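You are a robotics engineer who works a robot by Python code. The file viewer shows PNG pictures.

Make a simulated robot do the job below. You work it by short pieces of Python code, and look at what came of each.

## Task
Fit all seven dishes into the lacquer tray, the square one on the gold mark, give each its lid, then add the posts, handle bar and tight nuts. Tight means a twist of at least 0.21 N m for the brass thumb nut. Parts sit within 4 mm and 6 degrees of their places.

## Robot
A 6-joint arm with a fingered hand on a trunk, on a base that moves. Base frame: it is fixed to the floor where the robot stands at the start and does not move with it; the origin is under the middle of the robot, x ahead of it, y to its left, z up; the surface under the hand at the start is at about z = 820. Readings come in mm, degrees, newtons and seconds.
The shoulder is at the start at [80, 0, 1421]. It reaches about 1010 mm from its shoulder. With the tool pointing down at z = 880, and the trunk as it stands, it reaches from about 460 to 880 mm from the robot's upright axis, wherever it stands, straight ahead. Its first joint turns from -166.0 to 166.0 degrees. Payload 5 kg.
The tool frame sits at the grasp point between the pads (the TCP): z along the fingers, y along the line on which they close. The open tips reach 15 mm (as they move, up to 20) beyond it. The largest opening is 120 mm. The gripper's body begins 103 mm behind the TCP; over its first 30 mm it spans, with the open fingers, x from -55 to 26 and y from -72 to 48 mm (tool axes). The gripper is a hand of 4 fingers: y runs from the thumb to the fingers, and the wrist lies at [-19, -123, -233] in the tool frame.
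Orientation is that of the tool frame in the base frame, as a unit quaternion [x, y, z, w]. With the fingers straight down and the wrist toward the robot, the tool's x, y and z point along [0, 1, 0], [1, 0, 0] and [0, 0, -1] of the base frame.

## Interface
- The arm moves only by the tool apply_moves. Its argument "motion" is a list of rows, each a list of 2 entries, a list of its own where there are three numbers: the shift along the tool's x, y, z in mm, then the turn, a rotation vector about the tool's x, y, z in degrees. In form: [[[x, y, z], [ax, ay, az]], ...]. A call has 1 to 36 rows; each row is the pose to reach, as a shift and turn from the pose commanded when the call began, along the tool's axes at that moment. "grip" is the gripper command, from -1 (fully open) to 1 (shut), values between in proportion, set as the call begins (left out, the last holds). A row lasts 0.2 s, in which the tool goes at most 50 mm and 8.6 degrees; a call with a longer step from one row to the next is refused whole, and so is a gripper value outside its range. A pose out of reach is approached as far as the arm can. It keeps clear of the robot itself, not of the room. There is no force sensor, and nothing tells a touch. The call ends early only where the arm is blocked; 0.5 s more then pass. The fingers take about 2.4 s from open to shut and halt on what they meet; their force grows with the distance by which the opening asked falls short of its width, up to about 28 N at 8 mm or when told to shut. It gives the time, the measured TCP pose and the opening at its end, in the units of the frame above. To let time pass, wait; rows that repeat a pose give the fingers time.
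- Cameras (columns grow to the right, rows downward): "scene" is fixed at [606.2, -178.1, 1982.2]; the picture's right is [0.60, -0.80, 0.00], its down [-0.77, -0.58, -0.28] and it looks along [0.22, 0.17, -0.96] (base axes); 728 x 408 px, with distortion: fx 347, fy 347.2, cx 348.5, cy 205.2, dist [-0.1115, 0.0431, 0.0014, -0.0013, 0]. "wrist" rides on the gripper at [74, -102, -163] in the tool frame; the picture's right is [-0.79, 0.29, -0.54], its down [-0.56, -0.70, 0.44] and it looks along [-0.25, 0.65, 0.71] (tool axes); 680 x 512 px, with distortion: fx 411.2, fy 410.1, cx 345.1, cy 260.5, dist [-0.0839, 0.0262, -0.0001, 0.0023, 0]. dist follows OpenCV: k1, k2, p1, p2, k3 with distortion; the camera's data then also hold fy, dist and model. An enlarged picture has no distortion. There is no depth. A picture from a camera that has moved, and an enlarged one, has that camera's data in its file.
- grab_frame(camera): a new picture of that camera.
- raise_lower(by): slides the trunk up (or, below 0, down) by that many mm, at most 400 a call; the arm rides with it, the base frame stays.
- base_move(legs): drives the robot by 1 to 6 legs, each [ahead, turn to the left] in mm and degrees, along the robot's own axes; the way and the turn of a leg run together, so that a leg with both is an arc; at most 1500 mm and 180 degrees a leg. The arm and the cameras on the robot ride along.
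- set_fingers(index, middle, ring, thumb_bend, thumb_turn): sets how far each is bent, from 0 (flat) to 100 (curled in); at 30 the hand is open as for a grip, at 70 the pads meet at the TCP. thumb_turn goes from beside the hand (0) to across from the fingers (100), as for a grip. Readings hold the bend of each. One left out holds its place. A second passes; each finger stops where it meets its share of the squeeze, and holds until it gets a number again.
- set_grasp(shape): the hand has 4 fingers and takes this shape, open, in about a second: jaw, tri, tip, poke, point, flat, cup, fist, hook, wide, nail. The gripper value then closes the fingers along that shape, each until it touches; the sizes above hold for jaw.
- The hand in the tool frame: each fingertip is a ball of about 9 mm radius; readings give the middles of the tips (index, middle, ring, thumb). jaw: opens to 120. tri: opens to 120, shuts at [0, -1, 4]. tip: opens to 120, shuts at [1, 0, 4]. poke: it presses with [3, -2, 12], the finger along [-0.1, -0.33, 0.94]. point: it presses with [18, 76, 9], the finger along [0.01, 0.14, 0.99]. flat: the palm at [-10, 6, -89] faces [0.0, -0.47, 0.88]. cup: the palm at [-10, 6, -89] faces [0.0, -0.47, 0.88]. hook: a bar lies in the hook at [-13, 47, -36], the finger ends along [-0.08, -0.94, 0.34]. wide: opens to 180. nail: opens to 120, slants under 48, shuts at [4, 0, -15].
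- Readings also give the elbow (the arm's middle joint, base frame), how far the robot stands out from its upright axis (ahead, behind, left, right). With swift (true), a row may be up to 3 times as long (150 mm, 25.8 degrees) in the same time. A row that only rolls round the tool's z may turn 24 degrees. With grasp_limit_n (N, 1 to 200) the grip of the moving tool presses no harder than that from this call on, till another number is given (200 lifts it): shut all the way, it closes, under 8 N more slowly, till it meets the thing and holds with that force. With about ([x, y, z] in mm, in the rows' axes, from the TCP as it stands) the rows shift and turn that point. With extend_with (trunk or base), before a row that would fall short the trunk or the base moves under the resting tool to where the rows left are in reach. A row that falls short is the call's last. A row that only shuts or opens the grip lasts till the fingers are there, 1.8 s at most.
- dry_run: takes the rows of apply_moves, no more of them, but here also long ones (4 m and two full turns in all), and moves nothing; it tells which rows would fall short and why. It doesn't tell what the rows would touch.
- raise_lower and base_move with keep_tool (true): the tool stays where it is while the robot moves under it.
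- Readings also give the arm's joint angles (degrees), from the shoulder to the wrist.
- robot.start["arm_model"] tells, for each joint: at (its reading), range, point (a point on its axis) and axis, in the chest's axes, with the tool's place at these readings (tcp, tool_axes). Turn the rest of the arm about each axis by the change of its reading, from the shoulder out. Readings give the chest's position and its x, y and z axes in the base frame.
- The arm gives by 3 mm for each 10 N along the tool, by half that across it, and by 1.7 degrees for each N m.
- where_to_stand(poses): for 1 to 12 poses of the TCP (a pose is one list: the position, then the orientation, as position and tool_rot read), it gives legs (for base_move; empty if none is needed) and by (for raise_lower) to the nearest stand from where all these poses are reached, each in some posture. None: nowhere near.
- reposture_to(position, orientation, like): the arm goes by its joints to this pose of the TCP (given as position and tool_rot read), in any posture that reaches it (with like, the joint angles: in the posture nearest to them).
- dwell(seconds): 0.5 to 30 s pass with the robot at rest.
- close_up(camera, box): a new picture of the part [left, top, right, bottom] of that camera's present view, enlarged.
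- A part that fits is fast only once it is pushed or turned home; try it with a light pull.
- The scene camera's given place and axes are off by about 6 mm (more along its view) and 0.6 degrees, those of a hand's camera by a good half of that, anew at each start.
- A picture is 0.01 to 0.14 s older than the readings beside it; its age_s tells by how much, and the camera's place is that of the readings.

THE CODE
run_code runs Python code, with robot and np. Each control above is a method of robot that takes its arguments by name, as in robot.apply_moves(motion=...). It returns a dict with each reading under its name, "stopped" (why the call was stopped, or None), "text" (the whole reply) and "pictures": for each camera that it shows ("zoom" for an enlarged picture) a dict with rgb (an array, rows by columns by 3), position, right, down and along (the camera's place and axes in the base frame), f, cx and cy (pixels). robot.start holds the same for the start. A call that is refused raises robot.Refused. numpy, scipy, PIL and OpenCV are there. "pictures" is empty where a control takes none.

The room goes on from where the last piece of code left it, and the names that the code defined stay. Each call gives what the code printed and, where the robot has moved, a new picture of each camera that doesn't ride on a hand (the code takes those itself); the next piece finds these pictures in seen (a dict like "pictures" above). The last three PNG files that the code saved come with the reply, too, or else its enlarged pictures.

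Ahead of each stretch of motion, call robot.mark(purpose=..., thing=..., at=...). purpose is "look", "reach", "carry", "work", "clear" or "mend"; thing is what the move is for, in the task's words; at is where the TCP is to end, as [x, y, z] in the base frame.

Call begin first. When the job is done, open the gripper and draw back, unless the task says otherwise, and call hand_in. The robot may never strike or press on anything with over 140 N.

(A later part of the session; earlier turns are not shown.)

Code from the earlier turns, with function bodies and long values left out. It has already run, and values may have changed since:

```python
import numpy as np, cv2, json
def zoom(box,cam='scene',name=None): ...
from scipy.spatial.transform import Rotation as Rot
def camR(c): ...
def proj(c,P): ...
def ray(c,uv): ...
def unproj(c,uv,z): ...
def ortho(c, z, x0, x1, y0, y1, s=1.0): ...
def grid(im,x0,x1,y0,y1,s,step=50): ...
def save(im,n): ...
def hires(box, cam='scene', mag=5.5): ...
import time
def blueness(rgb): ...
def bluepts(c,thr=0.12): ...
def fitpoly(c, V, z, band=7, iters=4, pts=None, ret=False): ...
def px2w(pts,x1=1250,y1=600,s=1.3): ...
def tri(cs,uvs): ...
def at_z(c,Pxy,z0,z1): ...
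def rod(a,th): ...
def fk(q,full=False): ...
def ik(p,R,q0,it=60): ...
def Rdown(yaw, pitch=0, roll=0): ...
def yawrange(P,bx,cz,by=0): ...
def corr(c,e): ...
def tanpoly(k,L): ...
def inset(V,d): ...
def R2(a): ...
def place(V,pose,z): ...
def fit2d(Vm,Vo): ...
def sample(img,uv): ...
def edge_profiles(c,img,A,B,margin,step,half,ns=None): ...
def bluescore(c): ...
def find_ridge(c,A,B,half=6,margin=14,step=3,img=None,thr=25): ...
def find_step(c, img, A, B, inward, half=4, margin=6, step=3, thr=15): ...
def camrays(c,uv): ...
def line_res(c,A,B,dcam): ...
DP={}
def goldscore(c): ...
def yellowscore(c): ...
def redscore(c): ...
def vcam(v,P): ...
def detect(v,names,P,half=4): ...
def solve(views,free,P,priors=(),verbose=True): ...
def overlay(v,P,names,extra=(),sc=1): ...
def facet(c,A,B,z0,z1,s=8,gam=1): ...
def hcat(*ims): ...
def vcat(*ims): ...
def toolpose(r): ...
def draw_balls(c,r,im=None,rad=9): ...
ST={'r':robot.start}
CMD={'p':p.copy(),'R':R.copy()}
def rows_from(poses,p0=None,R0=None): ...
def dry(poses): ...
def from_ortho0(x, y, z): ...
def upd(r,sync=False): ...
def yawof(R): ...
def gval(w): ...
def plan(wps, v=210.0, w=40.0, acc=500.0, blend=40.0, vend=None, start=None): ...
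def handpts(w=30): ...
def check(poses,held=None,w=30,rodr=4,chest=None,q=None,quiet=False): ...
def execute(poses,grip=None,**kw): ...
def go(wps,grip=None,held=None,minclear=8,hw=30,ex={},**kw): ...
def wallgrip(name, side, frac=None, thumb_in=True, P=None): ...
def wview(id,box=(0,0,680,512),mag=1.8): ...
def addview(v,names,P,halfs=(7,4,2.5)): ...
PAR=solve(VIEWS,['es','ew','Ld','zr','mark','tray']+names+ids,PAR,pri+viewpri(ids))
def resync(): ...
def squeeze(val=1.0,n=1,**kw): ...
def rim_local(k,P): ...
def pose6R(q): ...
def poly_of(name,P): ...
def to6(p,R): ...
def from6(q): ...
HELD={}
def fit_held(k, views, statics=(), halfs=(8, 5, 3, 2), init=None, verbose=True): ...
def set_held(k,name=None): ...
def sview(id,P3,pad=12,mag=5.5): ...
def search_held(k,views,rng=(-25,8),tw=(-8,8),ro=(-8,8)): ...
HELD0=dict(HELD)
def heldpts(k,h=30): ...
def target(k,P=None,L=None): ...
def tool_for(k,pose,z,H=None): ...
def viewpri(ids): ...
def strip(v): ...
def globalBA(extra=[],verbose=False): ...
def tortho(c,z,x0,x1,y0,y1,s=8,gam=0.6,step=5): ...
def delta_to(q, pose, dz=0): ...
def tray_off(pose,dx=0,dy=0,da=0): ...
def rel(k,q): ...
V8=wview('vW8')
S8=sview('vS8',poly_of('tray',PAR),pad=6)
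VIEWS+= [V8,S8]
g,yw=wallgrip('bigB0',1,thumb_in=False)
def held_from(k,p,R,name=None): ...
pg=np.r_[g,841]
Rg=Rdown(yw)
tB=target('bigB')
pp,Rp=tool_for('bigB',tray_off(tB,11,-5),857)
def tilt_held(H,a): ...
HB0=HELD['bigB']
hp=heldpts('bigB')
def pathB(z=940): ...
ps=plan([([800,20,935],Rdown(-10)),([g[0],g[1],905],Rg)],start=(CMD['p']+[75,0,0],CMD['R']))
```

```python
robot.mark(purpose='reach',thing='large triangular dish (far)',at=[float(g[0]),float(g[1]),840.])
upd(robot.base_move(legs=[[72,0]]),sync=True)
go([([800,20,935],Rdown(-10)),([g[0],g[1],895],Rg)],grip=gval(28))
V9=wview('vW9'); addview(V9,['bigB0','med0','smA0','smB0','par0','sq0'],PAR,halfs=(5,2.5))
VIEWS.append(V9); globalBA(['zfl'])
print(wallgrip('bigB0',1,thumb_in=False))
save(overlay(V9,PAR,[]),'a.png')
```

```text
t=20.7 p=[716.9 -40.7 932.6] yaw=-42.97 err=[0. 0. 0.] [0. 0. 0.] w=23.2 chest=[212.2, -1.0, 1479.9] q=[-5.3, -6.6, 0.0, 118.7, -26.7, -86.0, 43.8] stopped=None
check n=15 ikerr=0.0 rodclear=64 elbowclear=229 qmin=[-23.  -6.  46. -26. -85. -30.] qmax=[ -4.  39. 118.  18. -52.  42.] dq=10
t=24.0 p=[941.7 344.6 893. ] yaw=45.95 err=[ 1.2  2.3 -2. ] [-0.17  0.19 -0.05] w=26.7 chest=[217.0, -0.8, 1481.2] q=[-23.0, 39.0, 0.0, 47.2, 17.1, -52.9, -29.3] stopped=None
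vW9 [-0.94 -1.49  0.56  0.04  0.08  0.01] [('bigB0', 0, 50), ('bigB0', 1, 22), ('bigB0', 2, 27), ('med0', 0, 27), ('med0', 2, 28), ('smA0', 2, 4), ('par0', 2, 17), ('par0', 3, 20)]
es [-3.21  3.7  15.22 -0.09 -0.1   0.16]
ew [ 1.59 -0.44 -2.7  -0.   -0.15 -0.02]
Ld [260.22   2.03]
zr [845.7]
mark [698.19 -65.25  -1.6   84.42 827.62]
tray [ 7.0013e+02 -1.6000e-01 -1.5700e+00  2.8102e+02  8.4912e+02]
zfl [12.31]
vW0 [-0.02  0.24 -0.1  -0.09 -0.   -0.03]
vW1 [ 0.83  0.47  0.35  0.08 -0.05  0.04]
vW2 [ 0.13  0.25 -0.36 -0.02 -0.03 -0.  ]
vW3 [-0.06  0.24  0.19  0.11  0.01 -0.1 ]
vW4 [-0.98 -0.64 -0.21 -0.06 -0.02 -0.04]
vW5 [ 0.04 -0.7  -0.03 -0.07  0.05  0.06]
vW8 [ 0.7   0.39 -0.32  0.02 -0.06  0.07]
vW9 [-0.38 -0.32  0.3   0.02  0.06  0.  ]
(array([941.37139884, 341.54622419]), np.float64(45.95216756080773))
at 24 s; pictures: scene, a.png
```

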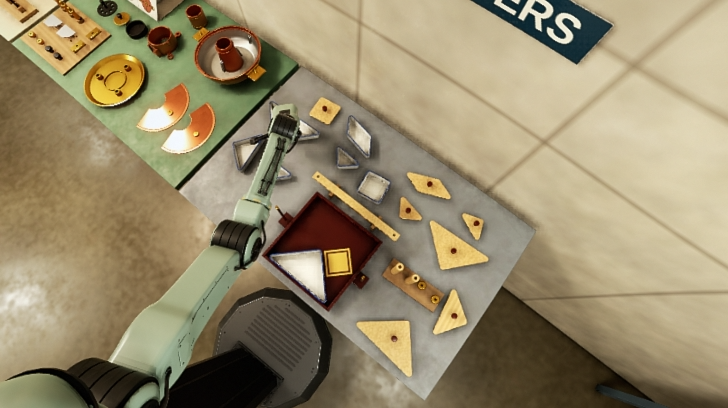

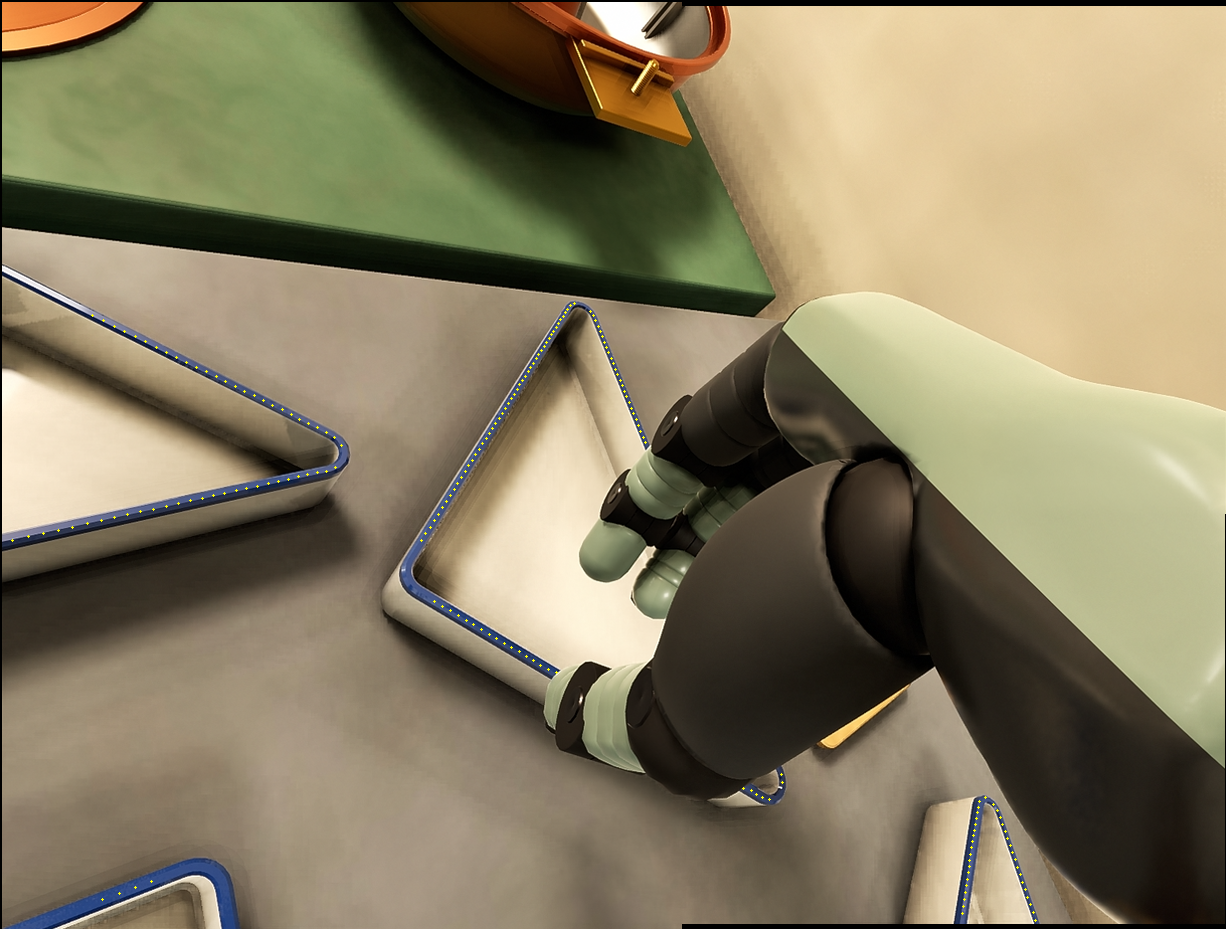

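```python
g,yw=wallgrip('bigB0',1,thumb_in=False); Rg=Rdown(yw); pg=np.r_[g,838.5]+Rg@np.array([5,1,0])
resync()
go([(pg,Rg)],v=110)
squeeze()
set_held('bigB'); HELD0['bigB']=HELD['bigB']
robot.mark(purpose='carry',thing='large triangular dish (far)',at=[743.,43.,851.])
go([(CMD['p']+[0,0,24],CMD['R'])],v=70)
upd(robot.raise_lower(by=78),sync=True); print(ST['r']['fingertips'],ST['r']['trunk travel left (down, up)'])
def held_views(tag,k,pad=14):
    tp,tR=toolpose(ST['r']); Pp=tp+heldpts(k)[:,:3]@tR.T
    return wview('vW'+tag),sview('vS'+tag,Pp,pad=pad)
V10,S10=held_views('10','bigB')
q=search_held('bigB',[V10,S10],rng=(0,28),tw=(-6,6),ro=(-6,6))
fit_held('bigB',[V10,S10],['med0','par0'],init=q); print(poly_of('bigBh',PAR).round(1))
save(overlay(V10,PAR,['bigBh']),'a.png'); save(overlay(S10,PAR,['bigBh']),'b.png')
```

```text
check n=4 ikerr=0.0 rodclear=130 elbowclear=308 qmin=[-23.  40.  28.  18. -50. -36.] qmax=[-23.  44.  44.  22. -39. -30.] dq=6
t=25.3 p=[939.3 345.2 839.8] yaw=45.84 err=[ 0.8 -0.5  1.3] [ 0.15  0.06 -0.11] w=26.7 chest=[218.0, -1.0, 1481.4] q=[-23.1, 43.6, 0.0, 28.6, 21.6, -39.5, -35.5] stopped=None
t=26.8 p=[939.  344.9 839.4] yaw=45.95 err=[ 0.5 -0.8  0.9] [-0.04 -0.11 -0.  ] w=0.4 chest=[218.2, -1.0, 1481.4] q=[-23.1, 43.6, 0.0, 28.8, 21.6, -39.6, -35.7] stopped=None
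[[8.0, 7.0, 4.4], [-15.0, 6.7, 5.4], [-36.3, 6.1, 1.4], [0.2, -10.2, 2.5]] [71.0, 70.0, 71.0, 70.0, 100.0]
check n=3 ikerr=0.0 rodclear=133 elbowclear=310 qmin=[-23.  40.  33.  19. -46. -34.] qmax=[-23.  42.  39.  20. -42. -32.] dq=4
t=27.8 p=[939.7 343.3 862.6] yaw=46.06 err=[ 1.2 -2.4  0.1] [0.15 0.06 0.1 ] w=0.4 chest=[219.4, 0.4, 1480.8] q=[-22.9, 40.5, 0.0, 38.8, 19.4, -46.3, -32.4] stopped=None
t=29.4 p=[940.3 344.4 939.6] yaw=46.06 err=[0. 0. 0.] [0. 0. 0.] w=0.4 chest=[217.7, 0.3, 1560.0] q=[-22.9, 40.6, 0.0, 38.3, 19.4, -45.9, -32.5] stopped=None
[[7.5, 10.3, 6.1], [-13.0, 7.2, 5.5], [-35.2, 3.2, 0.3], [1.4, -7.7, 2.3]] [-838.0, 2.0]
search (np.float32(16.645267), np.float64(28.0), np.float64(6.0), np.float64(6.0))
bigBh [ 991.52  375.55 -101.69  918.31  -14.9    19.77] +- [0.86 0.73 0.17 2.   0.17 0.26]
vW10 [-0.18  0.28  0.04  0.06  0.06 -0.15] +- [0.54 0.44 0.43 0.09 0.09 0.05]
vW10 bigBh0:0.04/37 bigBh1:0.00/32 med00:0.02/31 med02:0.02/30 par02:0.03/18 par03:0.04/18
vS10 bigBh1:0.05/20 bigBh2:0.03/25
[[1048.5  483.1  867.5]
 [ 913.5  395.6  941.5]
 [1011.5  248.3  946.3]]
at 29 s; pictures: scene, a.png, b.png
```

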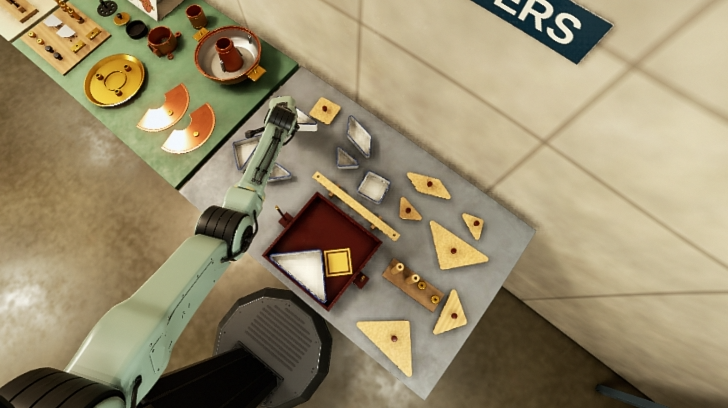

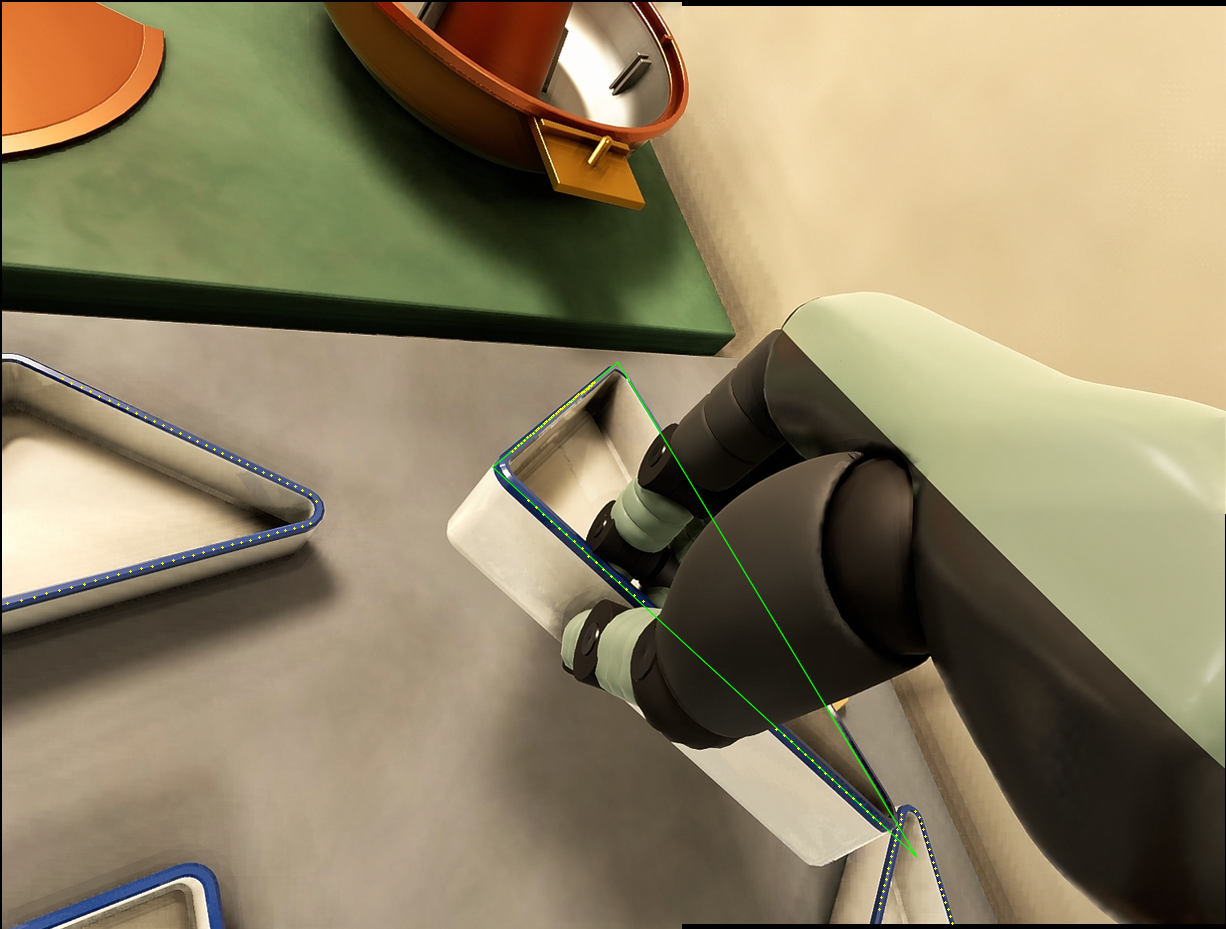

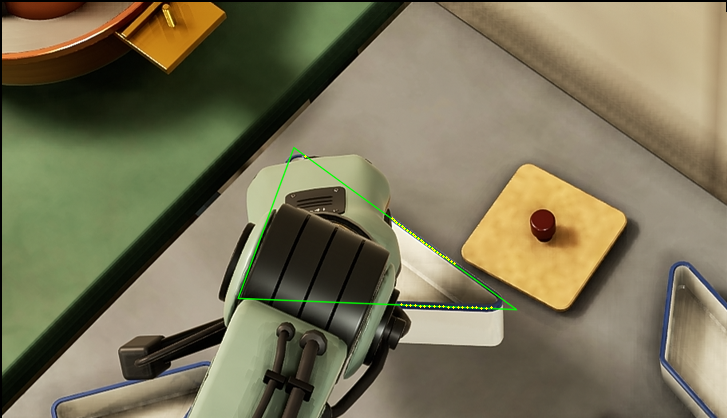

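```python
from matplotlib.path import Path as MPath
```

```text
Traceback (most recent call last):
  File "code34", line 2, in <module>
    from matplotlib.path import Path as MPath
ModuleNotFoundError: No module named 'matplotlib'
at 29 s; pictures: none, as the robot has not moved
```

```python
def rounded(V,r,n=6):
    C=inset(V,r); out=[]
    for i in range(len(V)):
        t0=V[i]-V[i-1]; t1=V[(i+1)%len(V)]-V[i]; a0=np.arctan2(t0[1],t0[0])-np.pi/2; a1=np.arctan2(t1[1],t1[0])-np.pi/2
        da=(a1-a0)%(2*np.pi); out+=[C[i]+r*np.array([np.cos(a0+da*s),np.sin(a0+da*s)]) for s in np.linspace(0,1,n)]
    return np.array(out)
def outline(k,d=0.45,r=8.5): return rounded(inset(tanpoly(k,PAR['Ld'][0])[0],d),r)
def dense(V,step=5): return np.concatenate([np.linspace(V[i],V[(i+1)%len(V)],max(1,int(np.linalg.norm(V[(i+1)%len(V)]-V[i])/step)),endpoint=False) for i in range(len(V))])
def heldpts(k,h=30):
    top=dense(outline(k)); bot=dense(outline(k,1.5,8))
    Pp=np.r_[np.c_[top,np.full(len(top),1.5)],np.c_[bot,np.full(len(bot),-29.)]]
    return np.c_[Pp@HELD[k][1].T+HELD[k][0],np.full(len(Pp),0.5)]
WHERE={k:k+'0' for k in DP}; WHERE['bigA']='bigA1'; WHERE['bigB']=None
def obstacles():
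    # list of (convex polygon xy, top z)
    t=PAR['tray']; O=[]
    for a in range(4):
        O.append((place(np.array([[130.5,-140.5],[140.5,-140.5],[140.5,140.5],[130.5,140.5]])@R2(90*a).T,t,0)[:,:2],t[4],'wall'))
    O.append((place(np.array([[-140.5,-140.5],[140.5,-140.5],[140.5,140.5],[-140.5,140.5]]),t,0)[:,:2],PAR['mark'][4],'floor'))
    for k,n in WHERE.items():
        if n: O.append((place(outline(k),PAR[n],0)[:,:2],PAR['zr'][0]+1.5+(PAR['zfl'][0] if n[-1]!='0' else 0),n))
    O+=EXTRA
    return O
def box(x0,x1,y0,y1): return np.array([[x0,y0],[x1,y0],[x1,y1],[x0,y1]],float)
EXTRA=[(box(858,915,-180,192),855,'bar'),(box(750,825,-410,-205),850,'board'),(box(765,805,-310,-218),960,'posts'),(box(1105,1135,305,338),850,'sqlid')]
def sdist(Pw,poly,top):
    E=np.roll(poly,-1,0)-poly; N=np.stack([E[:,1],-E[:,0]],1); N/=np.linalg.norm(N,axis=1,keepdims=True)
    d=(Pw[:,:2]@N.T-(N*poly).sum(1)).max(1); dz=Pw[:,2]-top
    return np.where((d>0)&(dz>0),np.hypot(d,dz),np.maximum(d,dz))
def clearance(poses,held=None,w=30,skip=(),hand=True):
    H=handpts(w) if hand else np.zeros((0,4))
    if held is not None: H=np.r_[H,held]
    res={}
    O=obstacles()
    for j,(p,R) in enumerate(poses):
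        Wp=p+H[:,:3]@R.T
        for poly,top,n in O:
            if n in skip: continue
            d=(sdist(Wp,poly,top)-H[:,3]).min()
            if d<res.get(n,(40,))[0]: res[n]=(round(float(d),1),j)
    return res
hp=heldpts('bigB'); print((CMD['p']+hp[:,:3]@CMD['R'].T)[:,2].min())
def tool_for_tilted(k,pose,z):
    # tool pose (pointing down) such that the dish, once levelled about the pinched wall, has this planar pose
    p,R=HELD[k]; zt=R[:,2]; ax=np.cross(zt,[0,0,-1.]); s=np.linalg.norm(ax); D=Rot.from_rotvec(ax/s*np.arcsin(s)).as_matrix(); piv=np.array([0,-1,4.])
    return tool_for(k,pose,z,(D@(p-piv)+piv,D@R))
pp,Rp=tool_for_tilted('bigB',tray_off(target('bigB'),10,-5),858); print(pp,yawof(Rp))
for bx in (140,160,180,200,218):
    out=[]
    for P_,R_ in ((pp+[0,0,105],Rp),(pp+[0,0,80],Rp),(pp,Rp),([845,-22,960],Rdown(118)),([810,-40,960],Rdown(118)),([880,150,960],Rdown(75)),([940,344,960],Rdown(46))):
        q,e=ik(np.array(P_)-[bx,0,1560],R_,[0,25,60,30,-90,-110],150); out.append((round(e),round(q[2]),round(q[4])))
    print(bx,out)
```

```text
845.5660676418013
[753.24235415  35.17407819 852.31301386] 146.2413120109579
140 [(0, 27, -106), (8, 4, -93), (50, 2, -87), (48, 2, -88), (22, 2, -88), (0, 27, -68), (36, 22, -41)]
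160 [(0, 41, -113), (0, 31, -106), (35, 2, -86), (31, 2, -88), (10, 13, -94), (0, 41, -73), (19, 2, -31)]
180 [(13, 50, -115), (0, 43, -112), (20, 3, -86), (14, 2, -88), (0, 33, -103), (0, 50, -77), (0, 15, -37)]
200 [(34, 57, -115), (1, 51, -115), (4, 2, -85), (0, 23, -97), (0, 44, -108), (0, 58, -79), (0, 36, -47)]
218 [(50, 63, -115), (19, 58, -115), (0, 31, -99), (0, 38, -104), (0, 52, -111), (0, 63, -81), (0, 45, -50)]
at 29 s; pictures: none, as the robot has not moved
```

```python
def W(x,y,z,yaw,v=None): return ([x,y,z],Rdown(yaw))+((v,) if v else ())
def score(X,full=False):
    wps=[W(935,335,965,48),W(895,180,965,70)]+[W(*x) for x in X]
    ps=plan(wps,v=130,w=30,blend=25)
    em,cl,qs=check(ps,hp[::2],w=3,quiet=not full)
    c=clearance(ps,hp[::2],w=3,hand=False)
    m=min([cl-5]+[v[0]+(8 if n=='floor' else 0) for n,v in c.items()]+[(qs[:,4].min()+115)*4-em,qs[:,2].min()-15])
    if full: print(c,cl,em,qs[:,4].round())
    return m,wps
X=np.array([[825,-25,962,108],[795,-15,943,126],[768,18,928,138.]])
print(score(X,True)[0])
rng=np.random.default_rng(0); best=score(X)[0]; t=time.time()
while time.time()-t<40:
    Y=X+rng.normal(size=X.shape)*np.array([[6,8,3,3],[5,6,2,2],[3,3,1,1]])*(rng.random(X.shape)<.4)
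    if Y[2,3]<135 or Y[2,0]>775: continue
    s=score(Y)[0]
    if s>best: best,X=s,Y
print(best,X.round(1)); score(X,True);
```

```text
check n=22 ikerr=0.0 rodclear=37 elbowclear=340 qmin=[ -22.   30.   44.   19. -114. -139.] qmax=[ 12.  39.  62.  37. -50. -33.] dq=7
{'smA0': (27.5, 11), 'bar': (22.9, 12), 'wall': (16.0, 21), 'floor': (5.7, 21), 'bigA1': (18.1, 21)} 36.85960725534675 0.02887386194227698 [ -50.  -55.  -59.  -63.  -66.  -70.  -73.  -77.  -81.  -85.  -89.  -92.
  -96.  -99. -102. -105. -108. -109. -111. -112. -113. -114.]
4.1463613017731795
11.4 [[818.   -3.2 975.9 115.9]
 [799.5  -4.  945.3 125.8]
 [774.9  15.7 925.7 135.4]]
check n=19 ikerr=0.0 rodclear=24 elbowclear=341 qmin=[ -22.   30.   44.   19. -112. -138.] qmax=[ 10.  39.  62.  37. -50. -33.] dq=7
{'smA0': (28.1, 10), 'bar': (35.4, 11), 'wall': (12.0, 18), 'floor': (3.4, 18), 'bigA1': (23.8, 18)} 23.69162438567073 0.030412890750953308 [ -50.  -56.  -60.  -63.  -67.  -71.  -74.  -79.  -83.  -88.  -93.  -98.
 -102. -106. -110. -111. -111. -112. -112.]
at 29 s; pictures: none, as the robot has not moved
```

```python
X=np.array([[819,-10,972,113],[797,-6,948,126],[772,14,931,136.]])
m,wps=score(X,True)
go(wps,held=hp,hw=3,v=130,w=30,blend=25,acc=300)
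print(ST['r']['fingertips'])
V11,S11=wview('vW11'),sview('vS11',poly_of('tray',PAR),pad=8)
q=search_held('bigB',[V11,S11],rng=(-6,6),tw=(-5,5),ro=(-4,4))
fit_held('bigB',[V11,S11],['bigA1','tray'],init=q); print(poly_of('bigBh',PAR).round(1))
print(clearance([toolpose(ST['r'])],heldpts('bigB'),w=3))
save(overlay(V11,PAR,['bigBh']),'a.png'); save(overlay(S11,PAR,['bigBh']),'b.png')
```

```text
check n=20 ikerr=0.0 rodclear=29 elbowclear=341 qmin=[ -22.   30.   44.   19. -114. -138.] qmax=[ 11.  39.  62.  37. -50. -33.] dq=7
{'smA0': (28.0, 10), 'bar': (32.1, 11), 'wall': (18.1, 19), 'floor': (8.7, 19), 'bigA1': (22.0, 19)} 28.63710580330489 0.029621084311197345 [ -50.  -56.  -59.  -63.  -67.  -70.  -74.  -78.  -82.  -87.  -91.  -96.
 -100. -104. -107. -110. -111. -112. -113. -114.]
check n=21 ikerr=0.0 rodclear=27 elbowclear=341 qmin=[ -23.   30.   42.   19. -114. -138.] qmax=[ 10.  39.  62.  37. -49. -33.] dq=7
t=33.9 p=[772.6  13.8 931.3] yaw=136.05 err=[ 0.6 -0.2  0.3] [ 0.07 -0.47  0.05] w=0.4 chest=[217.5, 1.5, 1560.7] q=[5.8, 30.9, 0.0, 54.5, 24.2, -113.6, -137.8] stopped=None
[[10.4, 8.9, 4.5], [-13.0, 5.3, 4.1], [-34.8, 3.2, -0.2], [1.1, -8.3, 3.1]]
search (np.float32(34.9853), np.float64(0.0), np.float64(0.0), np.float64(-1.0))
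bigBh [742.63  63.51 -10.87 913.9  -18.9  -15.34] +- [0.25 0.36 0.13 0.92 0.23 0.2 ]
vW11 [ 0.61 -0.04  0.08 -0.03 -0.    0.  ] +- [0.42 0.45 0.41 0.07 0.07 0.07]
vW11 bigBh0:0.02/48 bigBh1:0.03/31 bigA10:-0.12/75 bigA11:0.01/49 bigA12:-0.05/50 tray1:0.05/25 tray2:0.08/24
vS11 bigBh0:-0.04/18 bigBh2:-0.01/44
[[634.3 119.3 863.4]
 [723.8 -15.1 936.2]
 [869.5  85.3 942.4]]
{'wall': (23.0, 0), 'floor': (13.3, 0), 'bigA1': (23.2, 0)}
at 34 s; pictures: scene, a.png, b.png
```

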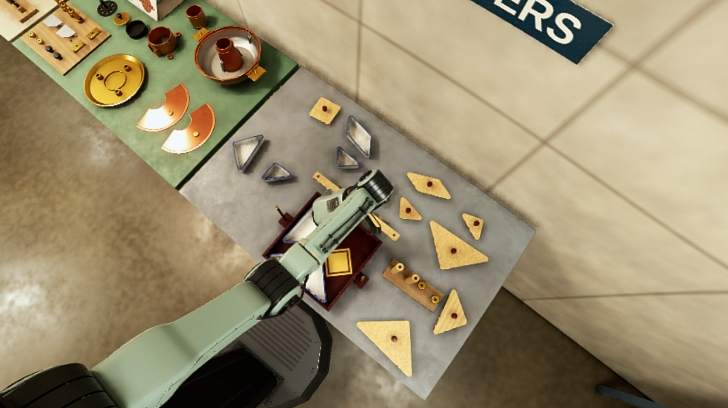

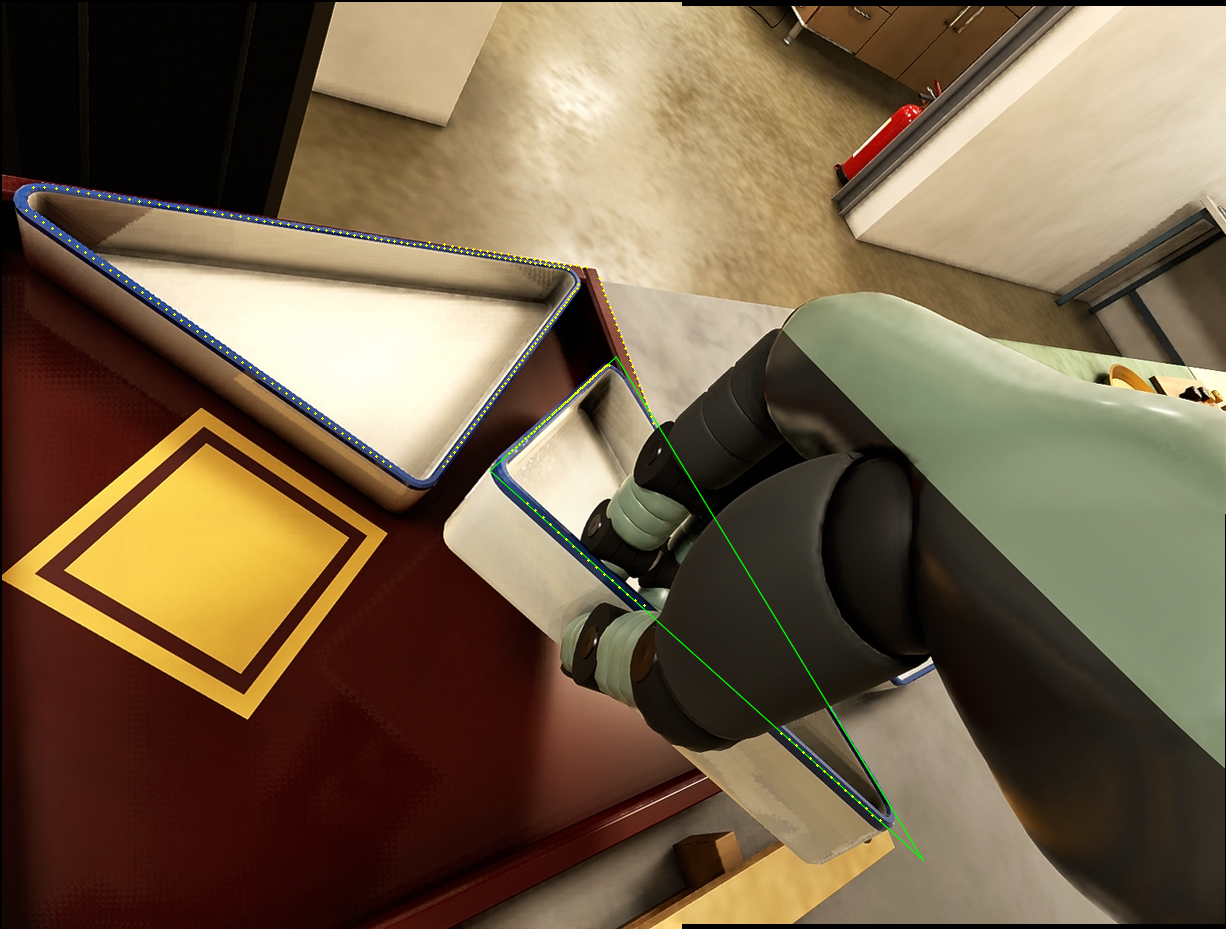

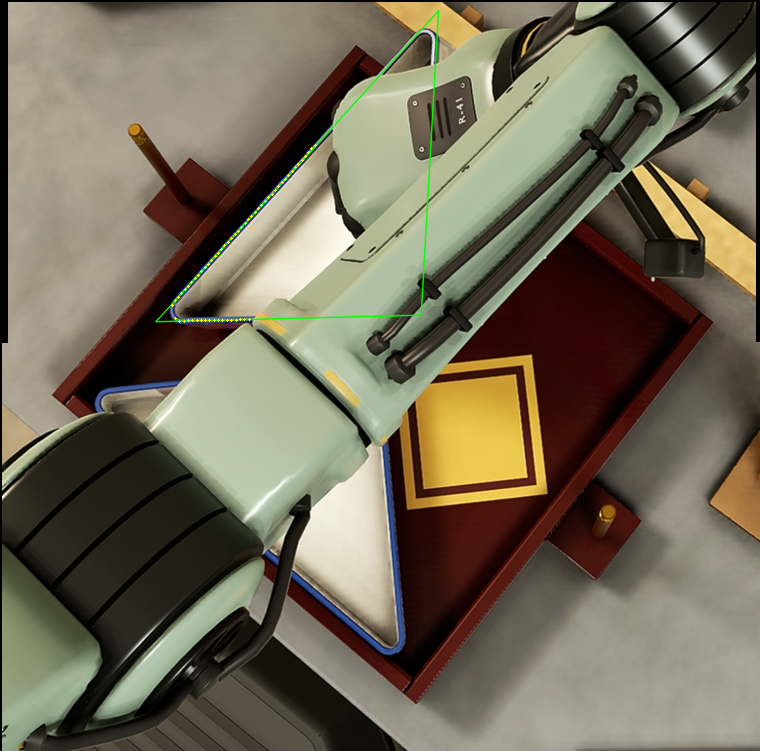

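```python
def level_model(k,pose):
    # held points once the low corner rests on the floor
    p,R=pose; H=HELD[k]; zt=H[1][:,2]; ax=np.cross(zt,[0,0,-1.]); s=np.linalg.norm(ax); ang=np.arcsin(s); piv=np.array([0,-1,4.]); hp=heldpts(k)
    for f in np.linspace(0,1,60):
        D=Rot.from_rotvec(ax/s*ang*f).as_matrix(); h=hp.copy(); h[:,:3]=(hp[:,:3]-piv)@D.T+piv
        if (p+h[:,:3]@R.T)[:,2].min()>=PAR['mark'][4]-0.5: break
    return h
pp,Rp=tool_for_tilted('bigB',tray_off(target('bigB'),9,-5),858); print(pp,yawof(Rp))
wps=[W(760,26,915,139.5),([pp[0],pp[1],895],Rdown(yawof(Rp)-1.5)),([pp[0],pp[1],880],Rp)]
ps=plan(wps,v=60,w=15,blend=10); check(ps,w=3)
for P_ in ps+[(pp,Rp)]: print(P_[0].round(),clearance([P_],level_model('bigB',P_),w=3,skip=('floor',)))
```

```text
[749.24350072  36.87953041 850.10342281] 145.2667643269623
check n=6 ikerr=0.0 rodclear=57 elbowclear=342 qmin=[   2.   30.   45.   20. -113. -147.] qmax=[   5.   31.   53.   23. -107. -139.] dq=3
[767.  19. 925.] {'wall': (17.4, 0), 'bigA1': (18.3, 0)}
[762.  24. 917.] {'wall': (11.2, 0), 'bigA1': (13.8, 0)}
[757.  30. 909.] {'wall': (9.5, 0), 'bigA1': (10.6, 0), 'bar': (36.4, 0)}
[752.  34. 900.] {'wall': (8.9, 0), 'bigA1': (7.6, 0), 'bar': (32.7, 0)}
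[749.  37. 889.] {'wall': (9.4, 0), 'bigA1': (5.5, 0), 'bar': (29.9, 0)}
[749.  37. 880.] {'wall': (9.1, 0), 'bigA1': (3.7, 0), 'bar': (28.3, 0)}
[749.  37. 850.] {'wall': (5.8, 0), 'bigA1': (3.6, 0), 'bar': (28.7, 0)}
at 34 s; pictures: none, as the robot has not moved
```

```python
go(wps,v=60,w=15,blend=10,hw=3)
print(ST['r']['fingertips'])
V12,S12=wview('vW12'),sview('vS12',poly_of('tray',PAR),pad=8)
q=search_held('bigB',[V12,S12],rng=(-22,-8),tw=(-8,4),ro=(-4,4))
fit_held('bigB',[V12,S12],['bigA1','tray','mark'],init=q); print(poly_of('bigBh',PAR).round(1))
print(clearance([toolpose(ST['r'])],heldpts('bigB'),w=3), rel('bigB',PAR['bigBh']))
save(overlay(V12,PAR,['bigBh']),'a.png'); save(overlay(S12,PAR,['bigBh']),'b.png')
```

```text
check n=6 ikerr=0.0 rodclear=57 elbowclear=342 qmin=[   2.   30.   45.   20. -113. -147.] qmax=[   5.   31.   53.   23. -107. -139.] dq=3
t=35.5 p=[748.   38.2 879.9] yaw=145.18 err=[-1.2  1.3 -0.1] [ 0.3   0.16 -0.09] w=0.4 chest=[217.5, 1.2, 1560.8] q=[1.8, 31.1, 0.0, 44.9, 20.3, -107.5, -146.5] stopped=None
[[10.4, 8.0, 5.5], [-14.0, 4.8, 3.1], [-34.2, 2.0, 0.5], [0.6, -9.3, 3.1]]
search (np.float32(25.636997), np.float64(-15.0), np.float64(0.0), np.float64(-2.0))
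bigBh [ 7.0852e+02  8.1960e+01 -2.3000e-01  8.7407e+02 -5.8700e+00 -7.7600e+00] +- [0.18 0.17 0.13 0.63 0.23 0.32]
vW12 [-0.7  -1.4   0.17  0.26  0.13 -0.22] +- [0.29 0.33 0.13 0.06 0.06 0.06]
vW12 bigBh0:-0.05/41 bigBh1:-0.04/28 bigA10:-0.05/75 bigA11:-0.06/49 bigA12:-0.43/46 tray0:-0.00/7 tray1:0.07/20 tray2:0.74/22 mark0:0.04/25 mark1:-0.19/25 mark2:-0.21/19 mark3:-0.01/16
vS12 bigBh1:-0.02/6 bigBh2:-0.01/65
[[584.9 122.7 853. ]
 [707.6  -1.5 882.6]
 [833.  123.4 886.8]]
{'wall': (7.0, 0), 'floor': (-1.9, 0), 'bigA1': (-0.1, 0), 'bar': (30.8, 0)} [ 6.14 -4.42  1.34]
at 35 s; pictures: scene, a.png, b.png
```

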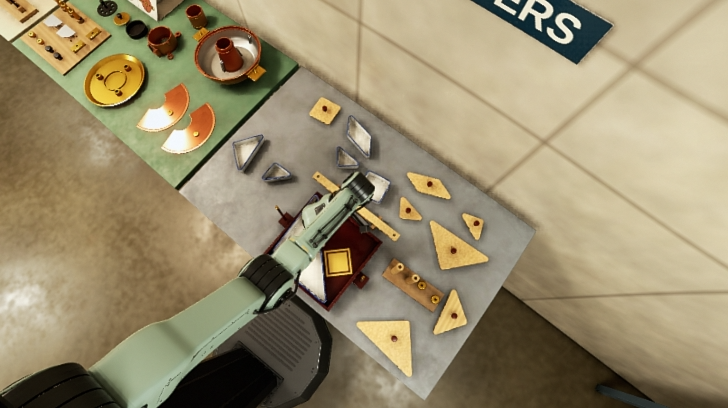

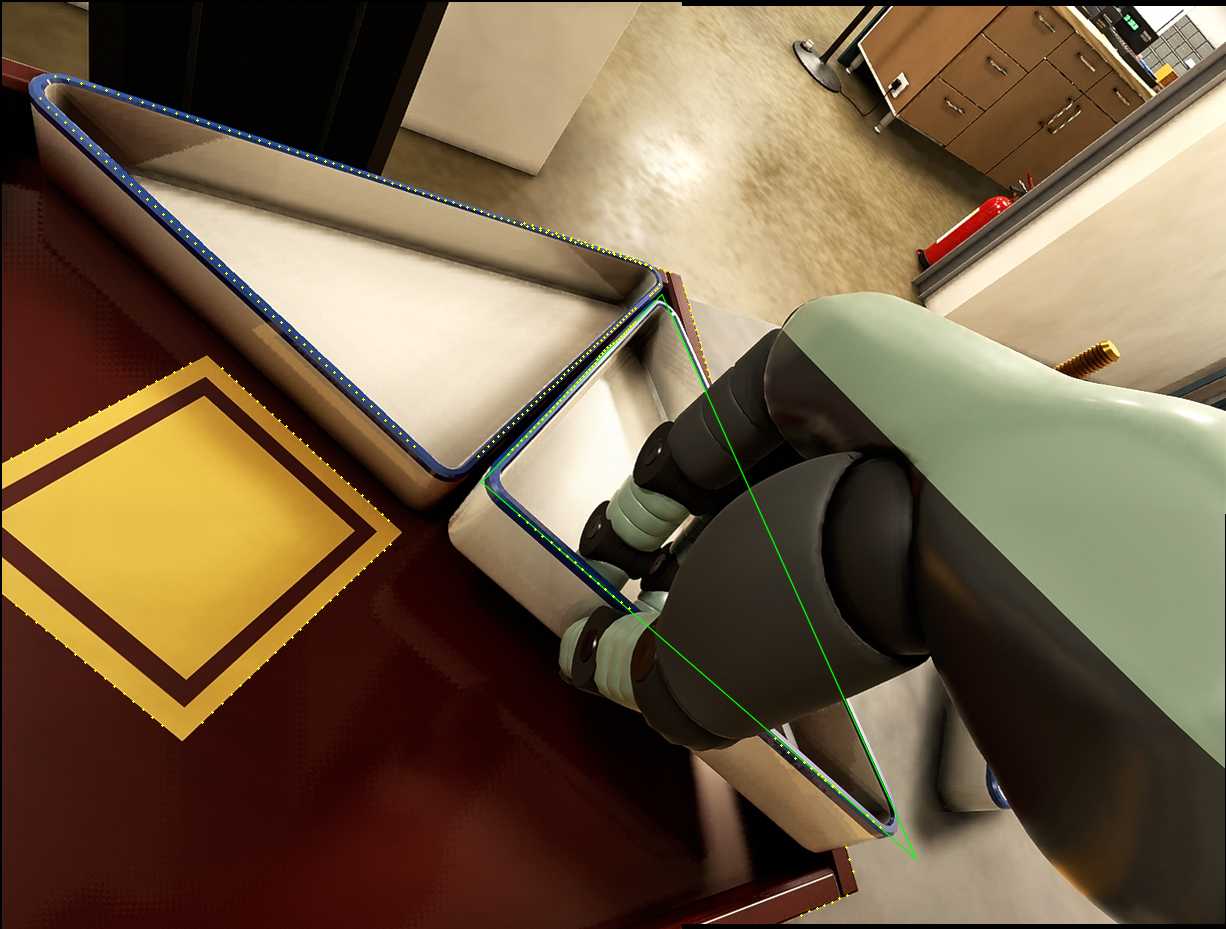

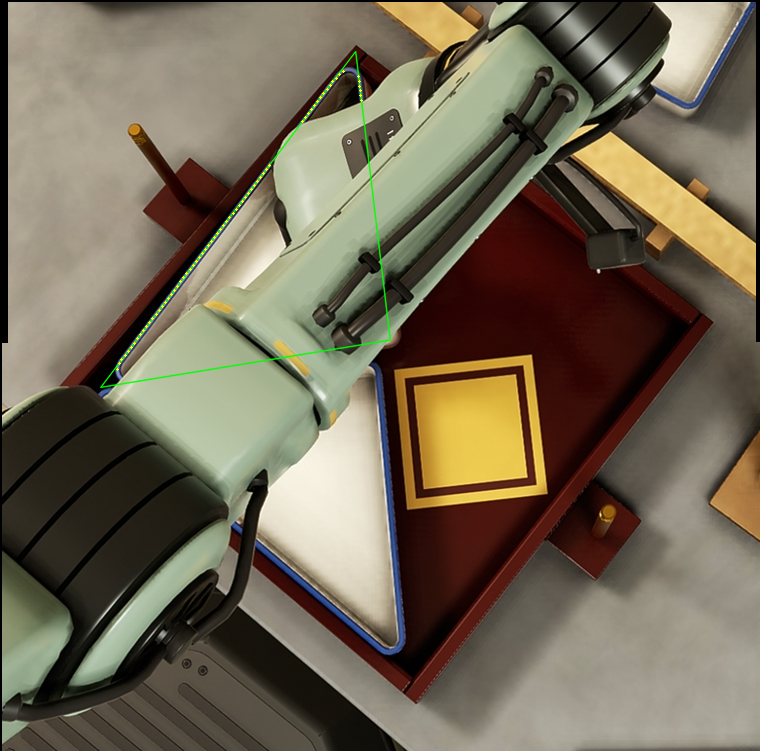

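```python
p,R=delta_to(PAR['bigBh'],tray_off(target('bigB'),4.5,-2.0),0)
go([(p+[0,0,-8],R),(p+[0,0,-29],R)],v=40,blend=5,hw=3)
V13,S13=wview('vW13'),sview('vS13',poly_of('tray',PAR),pad=8)
q=np.r_[tray_off(target('bigB'),4,-2),858,0,0]
fit_held('bigB',[V13,S13],['tray','mark'],init=q,halfs=(6,4,3,2)); print(rel('bigB',PAR['bigBh']))
def refit_static(ks,views,half=3):
    for h in (half+1,2):
        for v in views: detect(v,[k+'1' for k in ks]+['tray','mark'],PAR,half=h)
        ids=[v['id'] for v in views if v['kind']=='wrist']
        for i in ids: PAR.setdefault(i,np.zeros(6))
        q0={k:PAR[k+'1'].copy() for k in ks}
        PAR.update(solve(views,[k+'1' for k in ks]+ids,PAR,viewpri(ids)+[(lambda Q,k=k:(Q[k+'1']-q0[k])/np.array([3,3,2.])) for k in ks],verbose=False))
    for k in ks: print(k,rel(k,PAR[k+'1']),[len(o[2]) for v in views for o in v['obs'] if o[0]==k+'1'])
# freeze the placed dish's old observations under a separate name so later shifts do not disturb the calibration
PAR['bigA2']=PAR['bigA1'].copy()
for v in VIEWS: v['obs']=[(('bigA2',)+o[1:] if o[0]=='bigA1' else o) for o in v['obs']]
refit_static(['bigA'],[V13,S13])
save(overlay(V13,PAR,['bigBh']),'a.png'); save(tortho(vcam(S13,PAR),858,-150,150,-150,150,s=3.5,step=20),'b.png')
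```

```text
check n=4 ikerr=0.0 rodclear=55 elbowclear=347 qmin=[   2.   31.   35.   20. -106. -148.] qmax=[   2.   34.   44.   20. -100. -146.] dq=3
t=36.6 p=[746.6  39.6 851.4] yaw=143.59 err=[-0.   1.2  0.4] [ 0.1  -0.2  -0.34] w=0.4 chest=[217.3, 1.3, 1560.8] q=[1.9, 32.9, 0.0, 36.8, 20.4, -100.7, -147.5] stopped=None
bigBh [ 7.0869e+02  8.1410e+01  2.0000e-02  8.5756e+02  5.0000e-02 -1.0000e-01] +- [0.17 0.12 0.09 0.26 0.23 0.15]
vW13 [ 0.11 -1.51  0.5   0.05  0.12 -0.04] +- [0.33 0.26 0.12 0.06 0.07 0.04]
vW13 bigBh0:-0.06/37 bigBh1:0.01/23 bigBh2:0.03/21 tray0:0.02/7 tray1:-0.04/20 tray2:0.63/22 mark0:-0.02/25 mark1:-0.13/25 mark2:-0.05/16 mark3:-0.05/14
vS13 bigBh1:-0.09/6 bigBh2:-0.08/66
[ 6.33 -4.96  1.59]
bigA [-1.68  1.13 -0.02] [68, 47, 35, 34, 50]
at 37 s; pictures: scene, a.png, b.png
```

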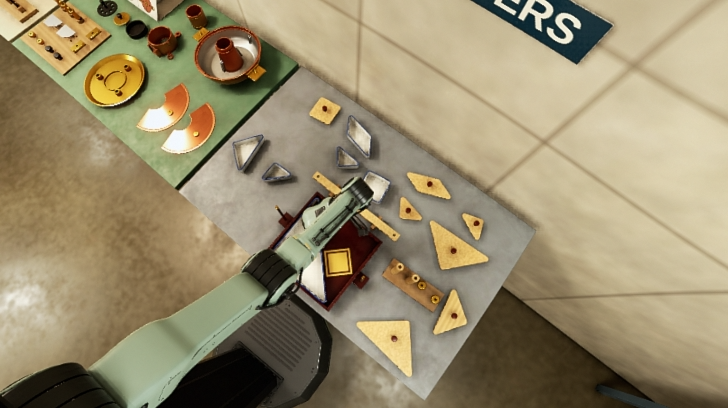

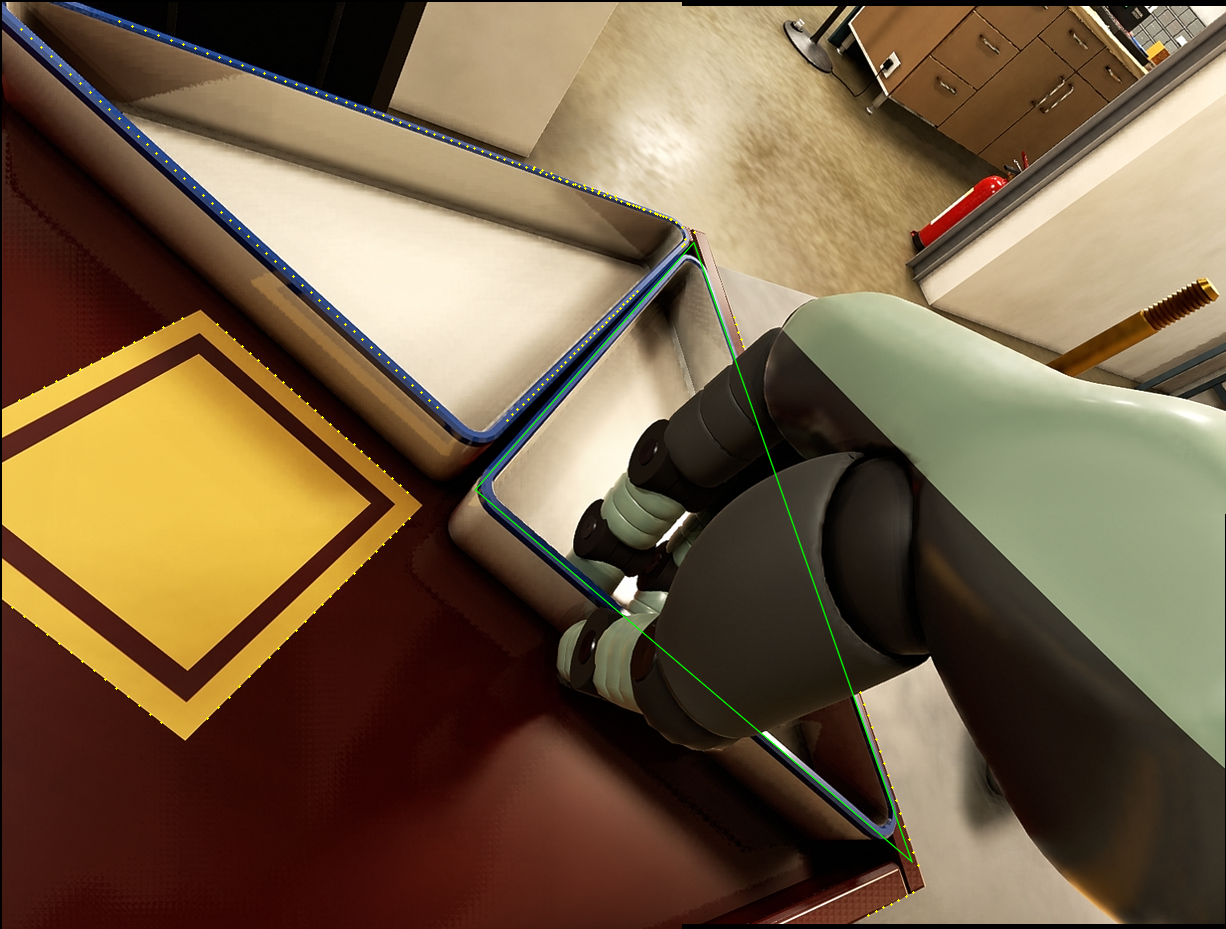

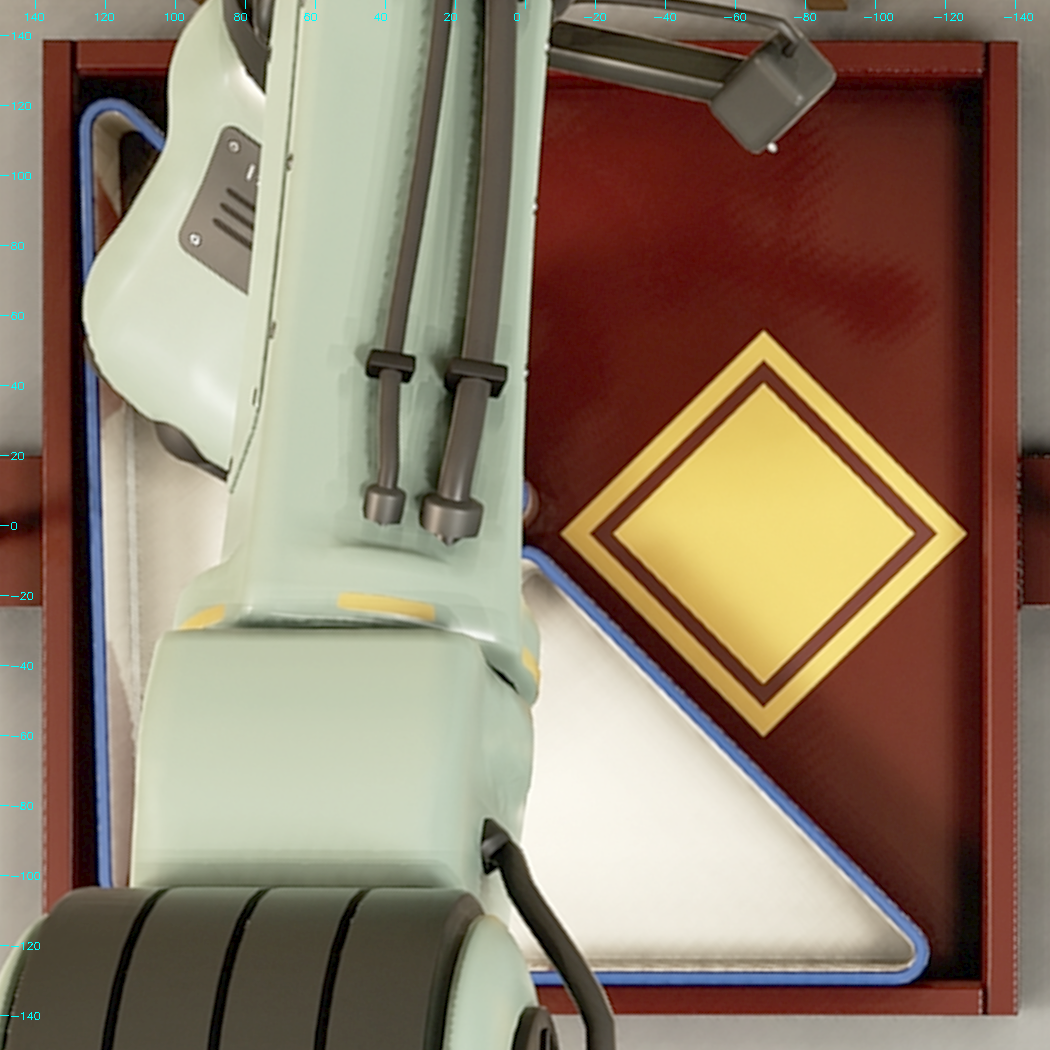

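```python
p,R=delta_to(PAR['bigBh'],tray_off(target('bigB'),-2.0,3.3,-0.6),0.3)
go([(p,R)],v=25,hw=3)
V14,S14=wview('vW14'),sview('vS14',poly_of('tray',PAR),pad=8)
q=np.r_[tray_off(target('bigB'),0,1),857.6,0,0]
fit_held('bigB',[V14,S14],['tray','mark'],init=q,halfs=(3,2,1.5)); print(rel('bigB',PAR['bigBh']))
refit_static(['bigA'],[V14,S14],half=1.5)
save(overlay(V14,PAR,['bigBh']),'a.png'); save(tortho(vcam(S14,PAR),858,-150,150,-150,150,s=3.5,step=20),'b.png')
```

```text
check n=3 ikerr=0.0 rodclear=45 elbowclear=344 qmin=[   2.   30.   37.   21. -102. -147.] qmax=[   2.   32.   41.   21. -101. -145.] dq=2
t=37.7 p=[736.1  44.9 852.6] yaw=141.69 err=[-0.7 -0.6  1.3] [ 0.3  -0.36 -0.05] w=0.4 chest=[217.5, -0.1, 1560.1] q=[1.7, 29.5, 0.0, 43.0, 21.8, -102.5, -144.5] stopped=None
bigBh [ 7.0035e+02  8.8530e+01 -1.5800e+00  8.5740e+02  3.0000e-02 -9.0000e-02] +- [0.21 0.14 0.11 0.3  0.25 0.15]
vW14 [-0.48 -0.88  0.48  0.11  0.16 -0.18] +- [0.32 0.26 0.14 0.06 0.07 0.05]
vW14 bigBh0:0.03/47 bigBh1:-0.04/24 bigBh2:0.02/23 tray1:0.10/30 tray2:0.07/19 mark0:-0.00/25 mark1:-0.09/25 mark2:-0.05/12 mark3:-0.02/10
vS14 bigBh0:-0.31/6 bigBh1:-0.23/6 bigBh2:-0.47/65
[-2.2   1.93 -0.02]
bigA [-1.66  1.13 -0.04] [71, 41, 46, 37, 50]
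at 38 s; pictures: scene, a.png, b.png
```

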